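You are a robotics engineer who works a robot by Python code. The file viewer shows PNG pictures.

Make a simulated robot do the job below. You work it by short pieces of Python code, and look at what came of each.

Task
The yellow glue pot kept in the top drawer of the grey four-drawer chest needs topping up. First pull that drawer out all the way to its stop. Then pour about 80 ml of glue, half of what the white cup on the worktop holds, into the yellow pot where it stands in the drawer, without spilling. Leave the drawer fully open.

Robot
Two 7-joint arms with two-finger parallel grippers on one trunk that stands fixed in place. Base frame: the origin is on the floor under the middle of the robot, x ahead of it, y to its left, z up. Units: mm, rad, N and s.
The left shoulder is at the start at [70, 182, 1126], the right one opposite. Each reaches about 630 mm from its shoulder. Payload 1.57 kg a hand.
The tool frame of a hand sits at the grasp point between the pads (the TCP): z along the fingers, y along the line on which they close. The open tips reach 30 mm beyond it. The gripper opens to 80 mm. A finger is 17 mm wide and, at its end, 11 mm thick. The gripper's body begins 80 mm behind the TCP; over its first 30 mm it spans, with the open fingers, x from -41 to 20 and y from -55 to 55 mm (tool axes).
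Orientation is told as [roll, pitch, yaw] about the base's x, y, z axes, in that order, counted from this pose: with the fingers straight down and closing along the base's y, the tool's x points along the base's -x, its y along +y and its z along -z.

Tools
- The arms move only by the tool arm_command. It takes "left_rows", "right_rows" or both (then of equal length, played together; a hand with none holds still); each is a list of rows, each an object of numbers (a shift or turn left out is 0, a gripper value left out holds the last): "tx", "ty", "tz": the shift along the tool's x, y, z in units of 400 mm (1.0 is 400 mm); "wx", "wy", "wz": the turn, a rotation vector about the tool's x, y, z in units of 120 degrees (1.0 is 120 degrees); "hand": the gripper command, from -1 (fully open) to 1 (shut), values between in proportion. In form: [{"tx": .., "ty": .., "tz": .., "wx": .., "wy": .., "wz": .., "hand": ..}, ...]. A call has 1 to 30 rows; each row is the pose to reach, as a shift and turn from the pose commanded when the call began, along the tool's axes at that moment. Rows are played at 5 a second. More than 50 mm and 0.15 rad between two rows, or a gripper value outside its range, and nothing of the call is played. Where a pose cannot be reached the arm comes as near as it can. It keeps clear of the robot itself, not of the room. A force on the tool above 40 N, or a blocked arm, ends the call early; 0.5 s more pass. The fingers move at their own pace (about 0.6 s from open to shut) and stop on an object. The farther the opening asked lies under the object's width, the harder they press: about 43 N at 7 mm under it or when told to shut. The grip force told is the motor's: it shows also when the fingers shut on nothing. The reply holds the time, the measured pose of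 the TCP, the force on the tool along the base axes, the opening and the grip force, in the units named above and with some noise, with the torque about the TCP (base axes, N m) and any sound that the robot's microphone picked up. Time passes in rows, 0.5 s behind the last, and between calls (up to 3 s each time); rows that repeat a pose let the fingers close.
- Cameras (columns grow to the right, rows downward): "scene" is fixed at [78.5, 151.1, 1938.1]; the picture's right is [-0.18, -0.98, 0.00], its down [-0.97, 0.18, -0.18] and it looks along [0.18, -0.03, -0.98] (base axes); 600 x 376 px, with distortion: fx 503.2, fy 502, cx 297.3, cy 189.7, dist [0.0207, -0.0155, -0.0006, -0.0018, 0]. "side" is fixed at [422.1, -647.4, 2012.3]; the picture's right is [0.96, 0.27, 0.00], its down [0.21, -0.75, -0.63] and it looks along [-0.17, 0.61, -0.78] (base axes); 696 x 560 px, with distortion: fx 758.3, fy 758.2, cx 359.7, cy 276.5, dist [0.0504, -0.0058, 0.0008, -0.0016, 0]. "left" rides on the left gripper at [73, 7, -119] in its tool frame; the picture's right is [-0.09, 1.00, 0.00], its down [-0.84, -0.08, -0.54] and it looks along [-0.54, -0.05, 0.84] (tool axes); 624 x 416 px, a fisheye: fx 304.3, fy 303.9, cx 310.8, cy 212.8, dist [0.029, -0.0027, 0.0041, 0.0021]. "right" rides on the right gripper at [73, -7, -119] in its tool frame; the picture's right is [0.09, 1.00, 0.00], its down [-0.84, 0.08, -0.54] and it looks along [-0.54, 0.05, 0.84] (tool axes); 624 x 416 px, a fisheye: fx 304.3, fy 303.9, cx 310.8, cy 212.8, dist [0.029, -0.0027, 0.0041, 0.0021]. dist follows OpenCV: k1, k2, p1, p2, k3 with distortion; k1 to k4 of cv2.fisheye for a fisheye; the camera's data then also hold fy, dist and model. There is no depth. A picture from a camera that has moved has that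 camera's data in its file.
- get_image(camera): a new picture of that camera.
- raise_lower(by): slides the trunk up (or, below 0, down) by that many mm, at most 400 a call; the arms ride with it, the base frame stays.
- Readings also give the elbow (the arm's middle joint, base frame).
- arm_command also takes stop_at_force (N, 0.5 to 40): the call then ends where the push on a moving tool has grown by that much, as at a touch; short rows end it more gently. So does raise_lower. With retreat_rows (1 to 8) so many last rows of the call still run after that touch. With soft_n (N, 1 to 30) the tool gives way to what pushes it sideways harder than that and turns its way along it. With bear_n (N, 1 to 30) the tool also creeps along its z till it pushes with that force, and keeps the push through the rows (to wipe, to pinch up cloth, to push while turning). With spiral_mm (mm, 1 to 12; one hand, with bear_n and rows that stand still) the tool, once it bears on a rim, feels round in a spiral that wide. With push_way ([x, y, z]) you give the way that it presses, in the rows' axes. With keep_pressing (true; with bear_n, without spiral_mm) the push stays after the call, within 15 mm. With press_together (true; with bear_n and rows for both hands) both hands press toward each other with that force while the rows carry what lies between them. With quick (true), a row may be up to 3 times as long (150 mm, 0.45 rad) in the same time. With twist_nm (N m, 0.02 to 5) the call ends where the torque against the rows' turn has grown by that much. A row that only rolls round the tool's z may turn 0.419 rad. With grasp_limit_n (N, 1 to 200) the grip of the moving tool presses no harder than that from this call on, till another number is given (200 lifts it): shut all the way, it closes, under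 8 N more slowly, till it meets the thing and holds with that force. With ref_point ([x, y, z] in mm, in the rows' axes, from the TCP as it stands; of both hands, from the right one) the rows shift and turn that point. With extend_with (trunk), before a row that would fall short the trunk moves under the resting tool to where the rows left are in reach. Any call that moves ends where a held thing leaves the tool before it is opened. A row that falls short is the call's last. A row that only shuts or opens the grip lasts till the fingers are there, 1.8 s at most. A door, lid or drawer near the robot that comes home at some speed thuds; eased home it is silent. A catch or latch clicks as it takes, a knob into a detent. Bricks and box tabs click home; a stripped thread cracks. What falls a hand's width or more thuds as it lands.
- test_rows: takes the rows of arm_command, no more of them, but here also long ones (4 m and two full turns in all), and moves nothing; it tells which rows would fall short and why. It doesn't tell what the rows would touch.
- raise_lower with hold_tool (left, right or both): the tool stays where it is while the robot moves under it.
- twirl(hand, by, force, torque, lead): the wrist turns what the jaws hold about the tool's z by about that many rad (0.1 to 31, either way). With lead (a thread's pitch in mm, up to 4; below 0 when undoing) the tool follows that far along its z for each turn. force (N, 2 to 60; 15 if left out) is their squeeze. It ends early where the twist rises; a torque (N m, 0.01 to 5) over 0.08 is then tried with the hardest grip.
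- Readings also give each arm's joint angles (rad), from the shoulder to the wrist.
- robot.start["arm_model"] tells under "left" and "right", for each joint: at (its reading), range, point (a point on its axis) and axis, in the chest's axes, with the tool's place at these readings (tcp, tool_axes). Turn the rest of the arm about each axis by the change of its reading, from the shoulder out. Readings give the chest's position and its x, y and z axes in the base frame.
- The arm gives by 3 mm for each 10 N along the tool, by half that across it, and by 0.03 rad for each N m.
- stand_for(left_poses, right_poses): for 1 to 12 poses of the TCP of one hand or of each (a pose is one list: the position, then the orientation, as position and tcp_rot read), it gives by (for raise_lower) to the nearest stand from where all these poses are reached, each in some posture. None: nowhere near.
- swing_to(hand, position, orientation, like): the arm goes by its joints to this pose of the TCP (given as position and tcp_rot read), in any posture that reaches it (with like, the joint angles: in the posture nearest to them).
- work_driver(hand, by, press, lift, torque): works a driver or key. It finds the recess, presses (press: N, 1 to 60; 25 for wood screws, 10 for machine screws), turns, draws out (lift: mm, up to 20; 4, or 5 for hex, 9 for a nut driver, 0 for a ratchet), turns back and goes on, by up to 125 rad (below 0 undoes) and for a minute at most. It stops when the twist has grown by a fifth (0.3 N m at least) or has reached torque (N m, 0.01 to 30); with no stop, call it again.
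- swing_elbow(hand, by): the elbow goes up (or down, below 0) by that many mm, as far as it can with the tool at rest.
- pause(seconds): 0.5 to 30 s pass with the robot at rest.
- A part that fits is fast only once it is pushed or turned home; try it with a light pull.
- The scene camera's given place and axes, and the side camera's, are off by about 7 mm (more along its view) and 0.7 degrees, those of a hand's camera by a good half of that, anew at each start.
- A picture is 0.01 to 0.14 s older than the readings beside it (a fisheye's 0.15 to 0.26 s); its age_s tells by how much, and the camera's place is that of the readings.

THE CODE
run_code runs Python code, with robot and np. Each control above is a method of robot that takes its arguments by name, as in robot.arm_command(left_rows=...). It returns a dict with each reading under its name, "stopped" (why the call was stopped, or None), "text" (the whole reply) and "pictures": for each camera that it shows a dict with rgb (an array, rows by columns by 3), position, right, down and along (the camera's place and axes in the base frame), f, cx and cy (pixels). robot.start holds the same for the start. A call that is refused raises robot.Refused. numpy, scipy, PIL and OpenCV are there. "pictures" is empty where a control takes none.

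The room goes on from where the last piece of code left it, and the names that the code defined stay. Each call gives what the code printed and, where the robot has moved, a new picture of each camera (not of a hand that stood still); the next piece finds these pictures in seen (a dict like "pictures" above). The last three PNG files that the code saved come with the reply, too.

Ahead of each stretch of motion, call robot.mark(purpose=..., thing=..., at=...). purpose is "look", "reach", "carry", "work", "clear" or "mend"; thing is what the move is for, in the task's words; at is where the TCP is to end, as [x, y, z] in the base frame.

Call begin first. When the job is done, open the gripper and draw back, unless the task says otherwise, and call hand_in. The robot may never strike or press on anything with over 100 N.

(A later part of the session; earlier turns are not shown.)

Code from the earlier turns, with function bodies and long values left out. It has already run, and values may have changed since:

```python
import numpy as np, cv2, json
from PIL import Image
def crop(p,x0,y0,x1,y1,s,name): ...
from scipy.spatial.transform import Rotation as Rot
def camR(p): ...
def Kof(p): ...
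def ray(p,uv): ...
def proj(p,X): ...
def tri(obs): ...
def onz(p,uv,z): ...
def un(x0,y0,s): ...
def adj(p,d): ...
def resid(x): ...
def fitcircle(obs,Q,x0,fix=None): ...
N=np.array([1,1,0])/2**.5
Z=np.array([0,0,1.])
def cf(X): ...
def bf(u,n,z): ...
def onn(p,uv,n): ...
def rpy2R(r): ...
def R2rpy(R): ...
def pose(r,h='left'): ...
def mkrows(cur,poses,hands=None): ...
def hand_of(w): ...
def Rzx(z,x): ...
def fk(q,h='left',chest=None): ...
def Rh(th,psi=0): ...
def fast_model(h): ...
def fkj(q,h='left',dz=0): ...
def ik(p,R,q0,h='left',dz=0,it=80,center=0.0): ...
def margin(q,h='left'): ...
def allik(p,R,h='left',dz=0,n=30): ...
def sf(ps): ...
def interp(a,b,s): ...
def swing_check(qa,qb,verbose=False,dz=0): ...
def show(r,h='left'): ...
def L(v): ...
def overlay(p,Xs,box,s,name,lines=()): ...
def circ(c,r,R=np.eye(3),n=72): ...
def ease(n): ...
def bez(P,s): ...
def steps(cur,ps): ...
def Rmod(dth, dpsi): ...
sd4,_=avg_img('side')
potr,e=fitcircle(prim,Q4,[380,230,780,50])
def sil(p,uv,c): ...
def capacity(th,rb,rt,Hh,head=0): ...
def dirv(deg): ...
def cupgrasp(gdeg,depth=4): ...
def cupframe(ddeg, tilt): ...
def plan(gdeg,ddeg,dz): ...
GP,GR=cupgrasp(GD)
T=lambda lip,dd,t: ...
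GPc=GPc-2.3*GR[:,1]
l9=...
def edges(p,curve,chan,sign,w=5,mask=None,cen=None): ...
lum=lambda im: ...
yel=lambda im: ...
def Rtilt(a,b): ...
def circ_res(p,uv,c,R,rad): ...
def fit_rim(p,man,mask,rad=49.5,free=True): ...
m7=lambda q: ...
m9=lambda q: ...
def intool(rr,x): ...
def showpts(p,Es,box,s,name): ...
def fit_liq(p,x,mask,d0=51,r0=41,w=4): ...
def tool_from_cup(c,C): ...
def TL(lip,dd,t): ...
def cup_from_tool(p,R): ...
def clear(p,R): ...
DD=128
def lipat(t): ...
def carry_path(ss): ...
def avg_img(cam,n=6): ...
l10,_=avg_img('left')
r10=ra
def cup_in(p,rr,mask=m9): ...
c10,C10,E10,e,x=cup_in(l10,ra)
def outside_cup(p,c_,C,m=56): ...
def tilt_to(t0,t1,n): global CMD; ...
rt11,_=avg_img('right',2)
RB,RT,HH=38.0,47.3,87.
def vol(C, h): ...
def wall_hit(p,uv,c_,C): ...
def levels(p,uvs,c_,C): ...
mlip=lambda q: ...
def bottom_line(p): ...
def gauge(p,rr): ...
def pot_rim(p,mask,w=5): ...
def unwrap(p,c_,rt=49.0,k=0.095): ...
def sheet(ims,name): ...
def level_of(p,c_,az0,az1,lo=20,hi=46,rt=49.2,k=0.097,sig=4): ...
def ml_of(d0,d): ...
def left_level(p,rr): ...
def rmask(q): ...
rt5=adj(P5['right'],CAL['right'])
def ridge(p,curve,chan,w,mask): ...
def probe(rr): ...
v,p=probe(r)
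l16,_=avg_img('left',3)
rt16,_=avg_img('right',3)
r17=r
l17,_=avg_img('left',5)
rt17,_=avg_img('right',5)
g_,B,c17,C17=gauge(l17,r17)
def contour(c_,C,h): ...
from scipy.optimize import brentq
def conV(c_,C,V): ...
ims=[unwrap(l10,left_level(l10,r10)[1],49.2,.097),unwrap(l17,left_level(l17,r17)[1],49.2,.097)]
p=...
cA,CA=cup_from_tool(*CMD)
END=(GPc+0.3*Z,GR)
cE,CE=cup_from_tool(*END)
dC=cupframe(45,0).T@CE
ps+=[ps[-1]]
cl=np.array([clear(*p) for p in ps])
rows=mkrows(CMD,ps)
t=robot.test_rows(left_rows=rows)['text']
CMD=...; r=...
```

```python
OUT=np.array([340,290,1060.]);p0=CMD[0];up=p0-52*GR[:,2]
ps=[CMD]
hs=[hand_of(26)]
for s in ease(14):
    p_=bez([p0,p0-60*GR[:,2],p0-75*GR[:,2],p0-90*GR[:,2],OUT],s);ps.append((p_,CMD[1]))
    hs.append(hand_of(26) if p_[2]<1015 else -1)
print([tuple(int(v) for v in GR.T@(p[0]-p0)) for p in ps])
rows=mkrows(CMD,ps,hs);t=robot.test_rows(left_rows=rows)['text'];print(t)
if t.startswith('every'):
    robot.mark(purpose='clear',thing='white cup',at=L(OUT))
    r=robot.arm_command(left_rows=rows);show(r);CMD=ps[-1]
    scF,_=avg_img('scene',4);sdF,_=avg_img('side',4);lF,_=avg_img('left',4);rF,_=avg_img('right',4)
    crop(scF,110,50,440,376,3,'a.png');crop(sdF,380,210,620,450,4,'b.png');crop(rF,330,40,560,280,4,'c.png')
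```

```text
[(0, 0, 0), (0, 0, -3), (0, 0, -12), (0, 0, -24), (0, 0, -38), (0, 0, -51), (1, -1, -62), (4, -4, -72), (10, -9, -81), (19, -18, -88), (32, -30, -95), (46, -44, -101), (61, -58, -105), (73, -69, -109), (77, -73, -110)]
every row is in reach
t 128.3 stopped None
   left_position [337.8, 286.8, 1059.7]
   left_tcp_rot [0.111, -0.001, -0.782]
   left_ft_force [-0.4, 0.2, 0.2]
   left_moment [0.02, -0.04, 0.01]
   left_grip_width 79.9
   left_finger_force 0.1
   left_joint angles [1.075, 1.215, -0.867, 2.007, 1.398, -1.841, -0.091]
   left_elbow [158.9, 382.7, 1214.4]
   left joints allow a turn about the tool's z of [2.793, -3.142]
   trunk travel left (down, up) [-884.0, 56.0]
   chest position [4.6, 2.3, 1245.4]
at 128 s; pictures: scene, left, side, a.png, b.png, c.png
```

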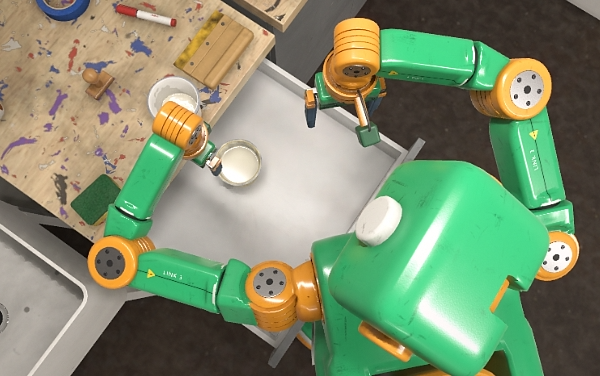

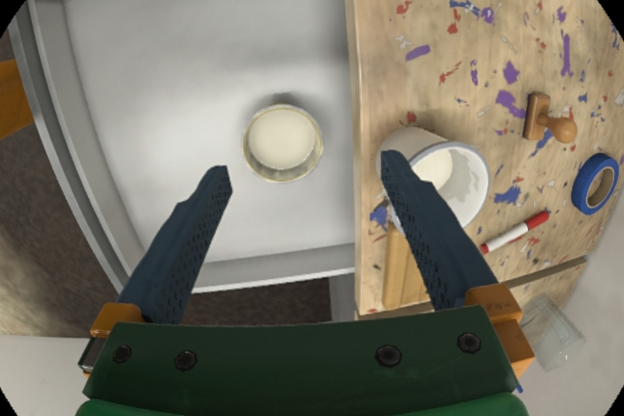

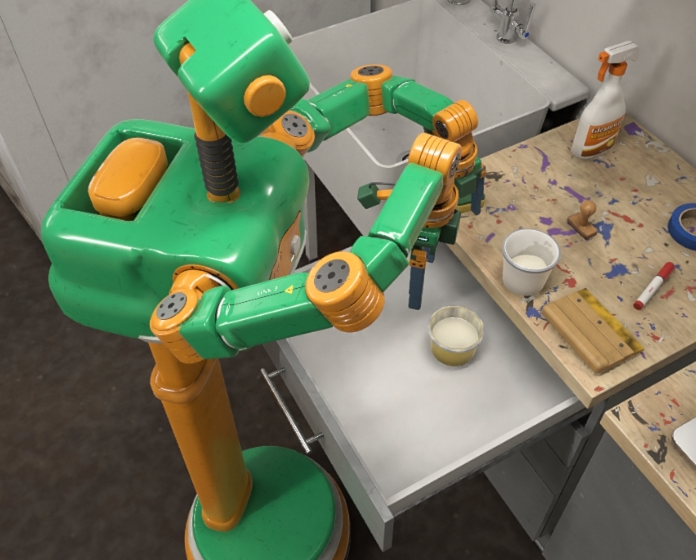

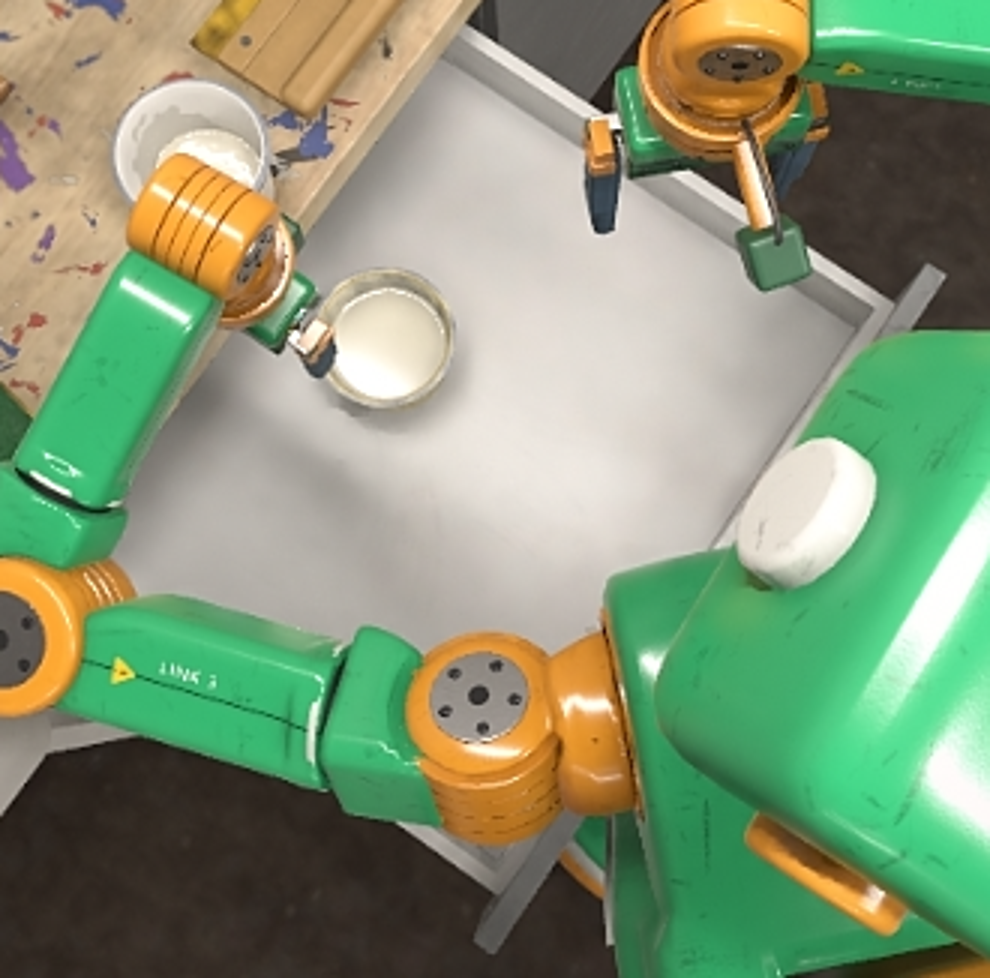

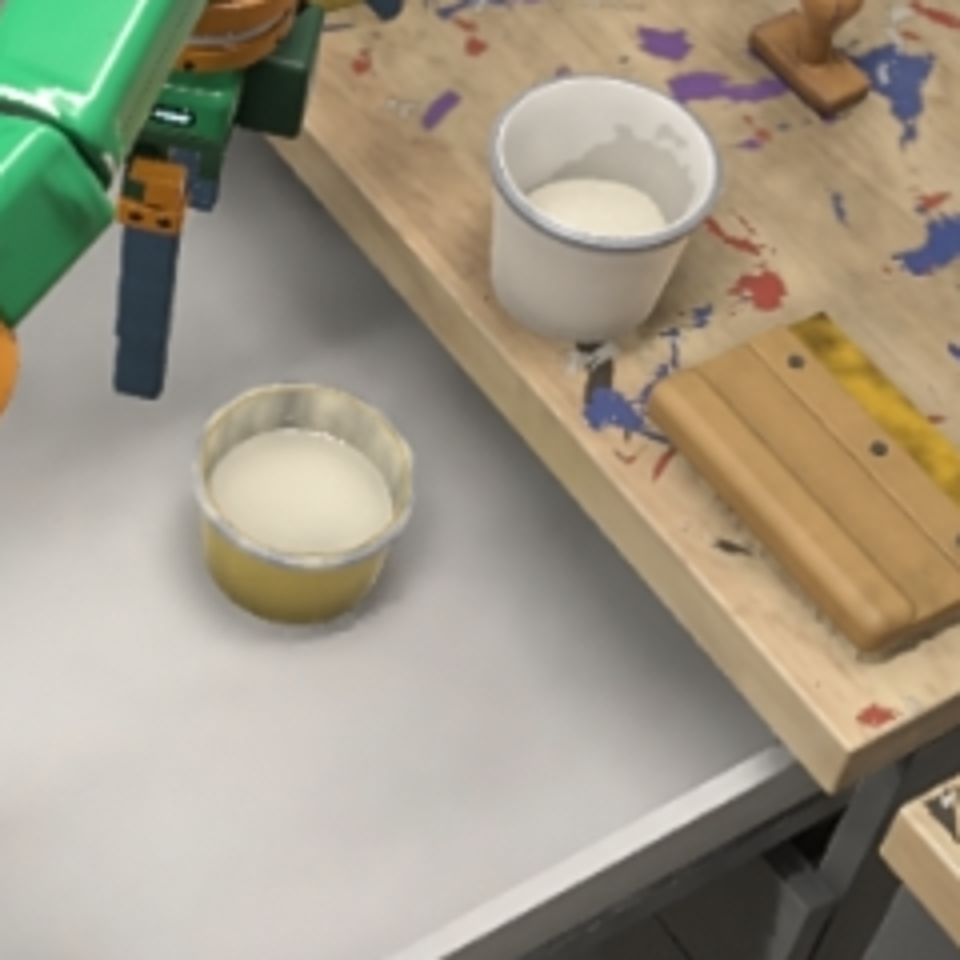

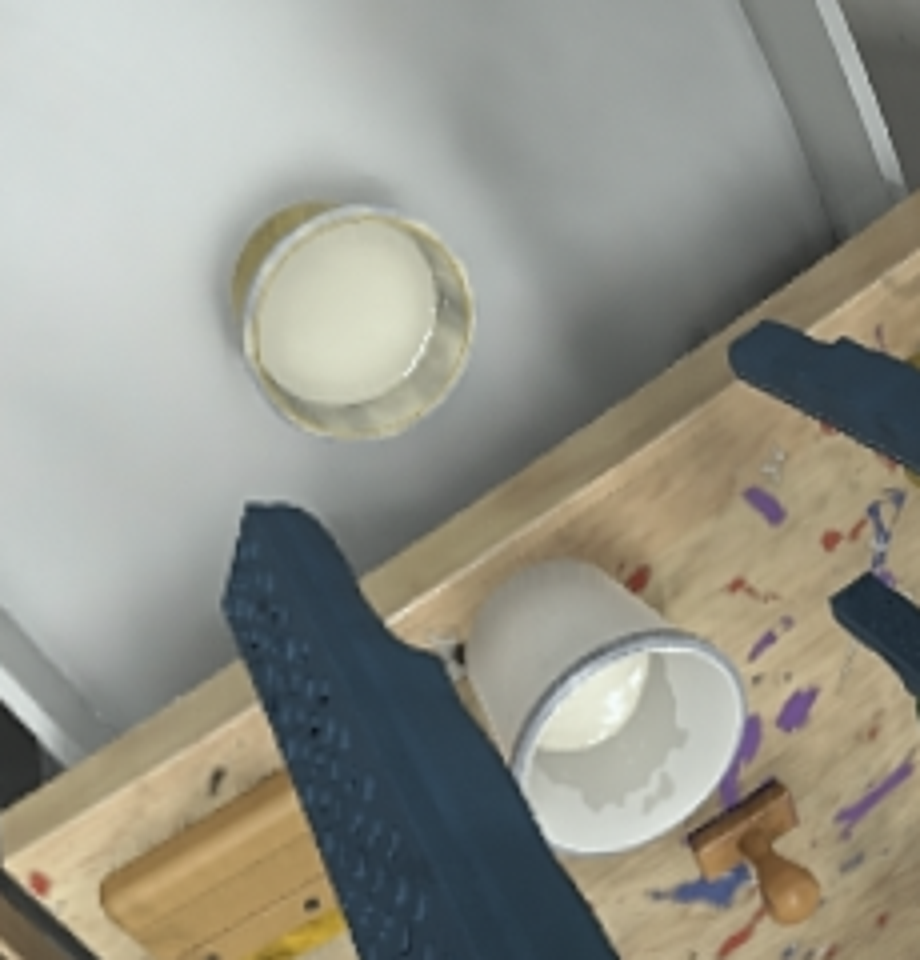

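```python
r=robot.pause(seconds=5)
scF,_=avg_img('scene',5);sdF,_=avg_img('side',5);lF,_=avg_img('left',5);rF,_=avg_img('right',5)
def pair(pa,pb,box,s,name):
    w,h=(box[2]-box[0])*s,(box[3]-box[1])*s;im=Image.new('RGB',(2*w,h))
    for i,p in enumerate((pa,pb)): im.paste(Image.fromarray(np.asarray(p['rgb'],dtype=np.uint8)).crop(box).resize((w,h),Image.BICUBIC),(i*w,0))
    im.save(name)
pair(sd4,sdF,(495,222,570,300),10,'a.png');pair(sd4,sdF,(420,298,495,374),10,'b.png')
ims=[]
for p,mk in ((l9,lambda q:True),(lF,lambda q:True),(rt5,rmask),(rF,rmask)):
    pc_,e=pot_rim(p,mk,5);print(pc_,e,level_of(p,pc_,-90,-10),level_of(p,pc_,0,50,sig=7));ims.append(unwrap(p,pc_,49.2,.097))
for p in(sd4,sdF):
    print('side',level_of(p,potr[:3],120,160,sig=8),level_of(p,potr[:3],30,60,sig=8));ims.append(unwrap(p,potr[:3],49.2,.097))
sheet(ims,'c.png')
g=lambda p:cv2.cvtColor(np.asarray(p['rgb'],dtype=np.uint8),cv2.COLOR_RGB2GRAY).astype(np.float32)[470:556,350:440]
print('drawer shift px',cv2.phaseCorrelate(g(sd4),g(sdF),cv2.createHanningWindow((90,86),cv2.CV_32F)))
```

```text
[374.518 233.405 799.129] 0.18473873390183923 (40.4, 1.87) (38.6, 0.14)
[374.497 234.138 796.805] 0.2376846287329587 (28.2, 1.84) (26.8, 0.61)
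[376.499 239.559 787.788] 0.33930119203630343 (31.4, 0.26) (38.6, 0.77)
[376.035 238.414 787.797] 0.281894143275964 (22.4, 0.25) (26.6, 0.84)
side (41.4, 1.12) (40.6, 0.91)
side (30.2, 1.02) (29.4, 0.63)
drawer shift px ((-0.02421349266782613, -0.05321082988101011), 0.9884404460294747)
at 133 s; pictures: scene, side, a.png, b.png, c.png
```

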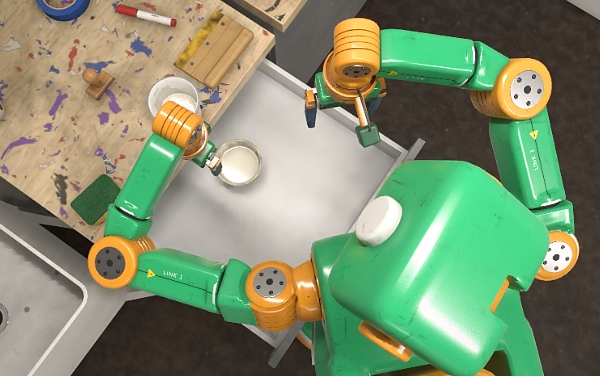

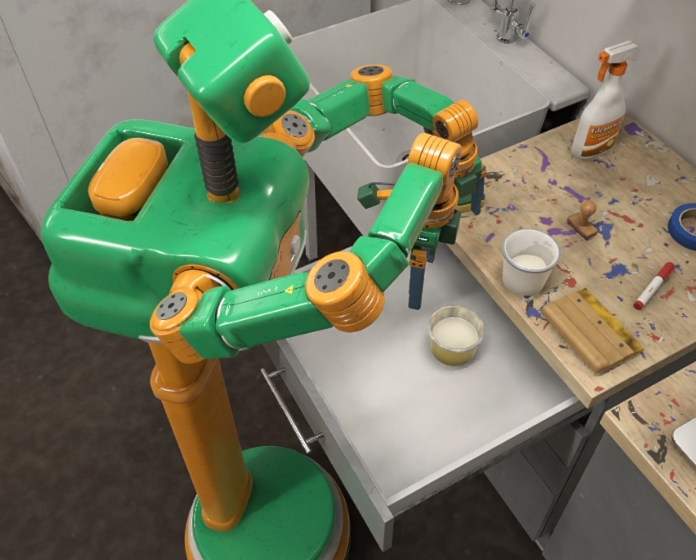

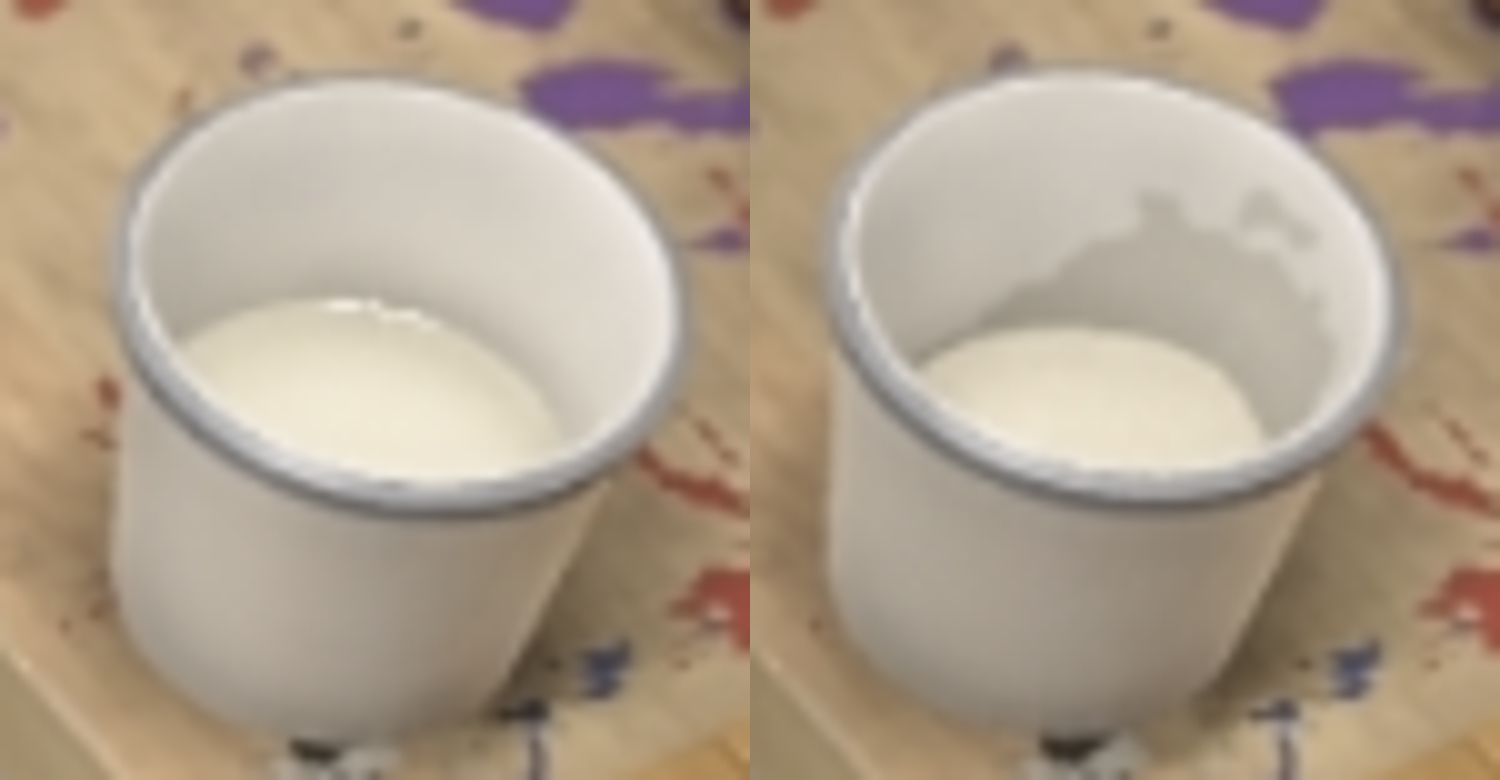

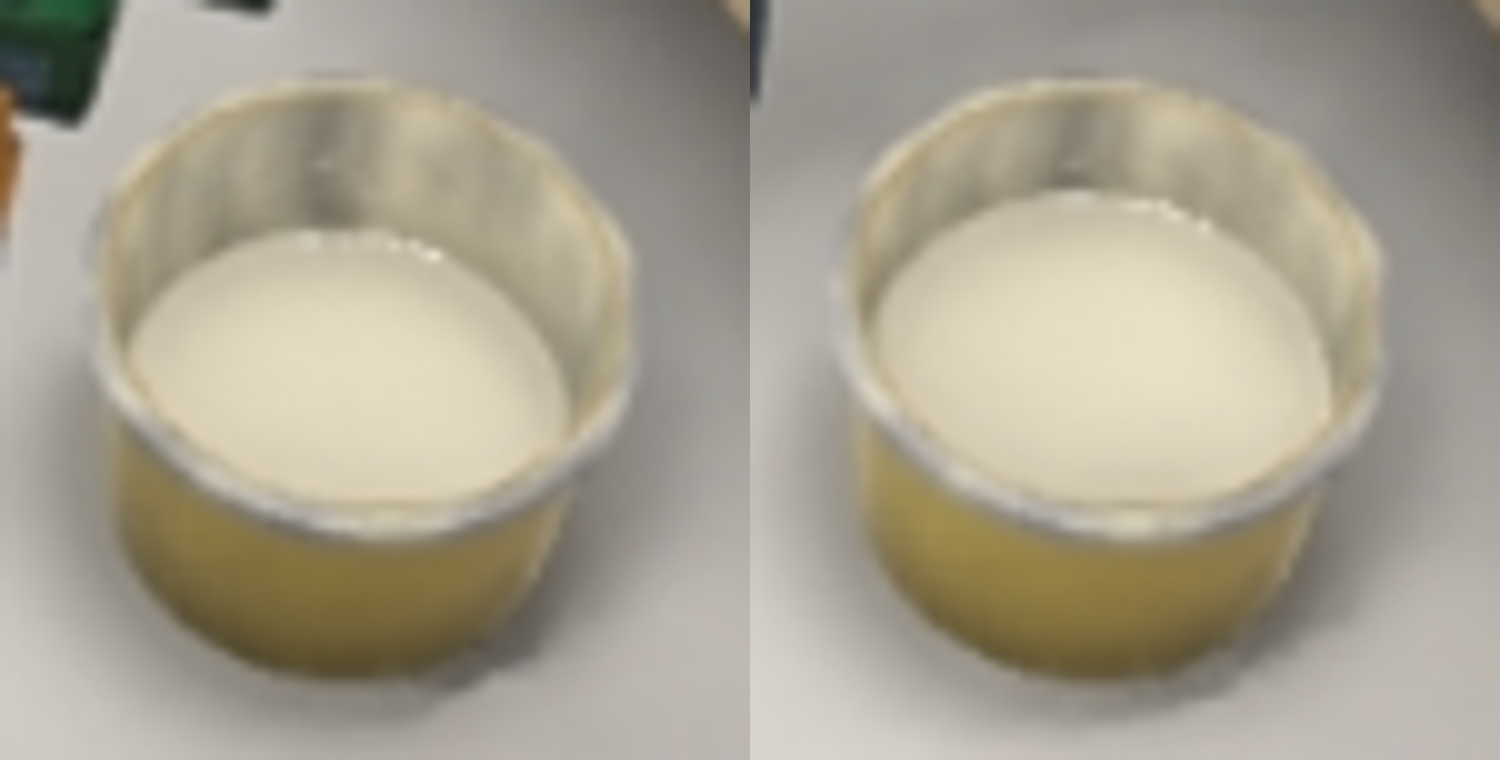

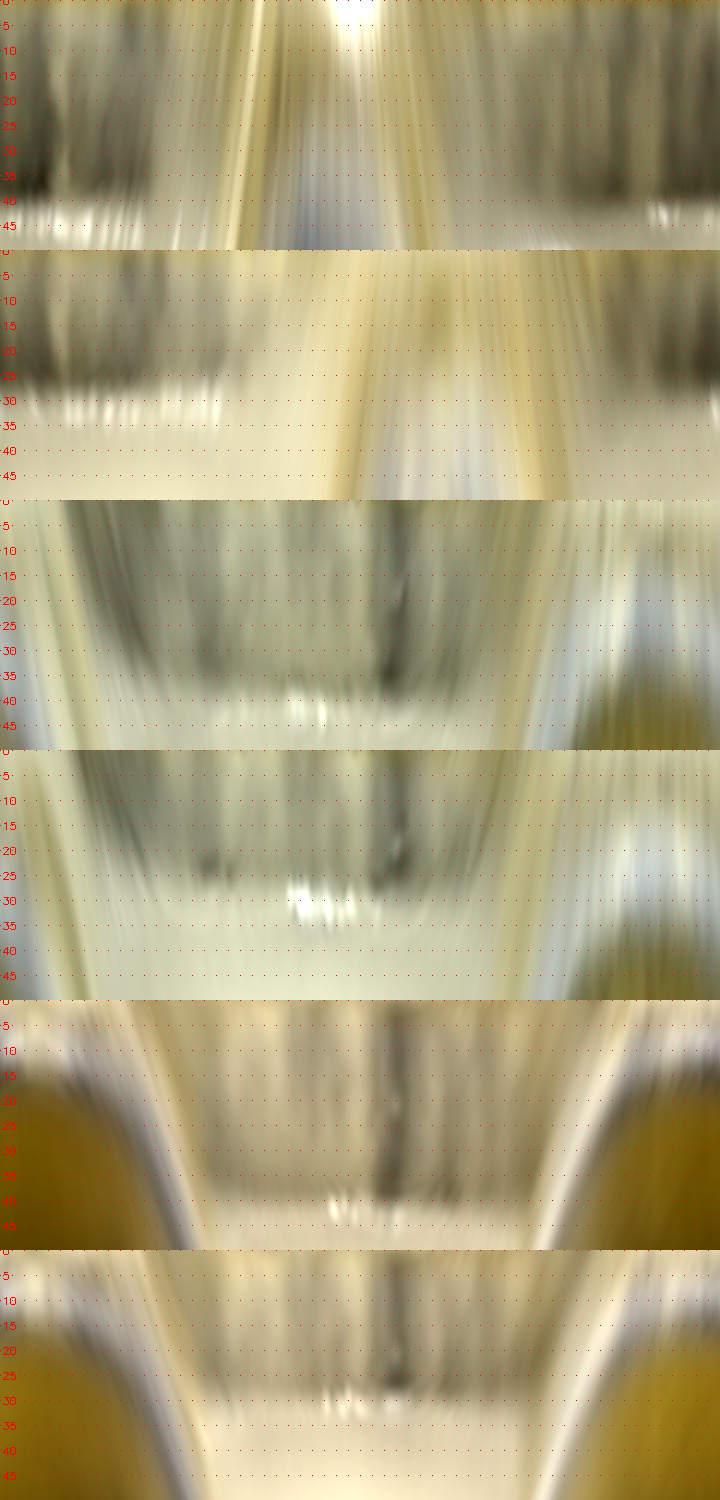

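Request:
hand_in()

```text
Handed in.
```

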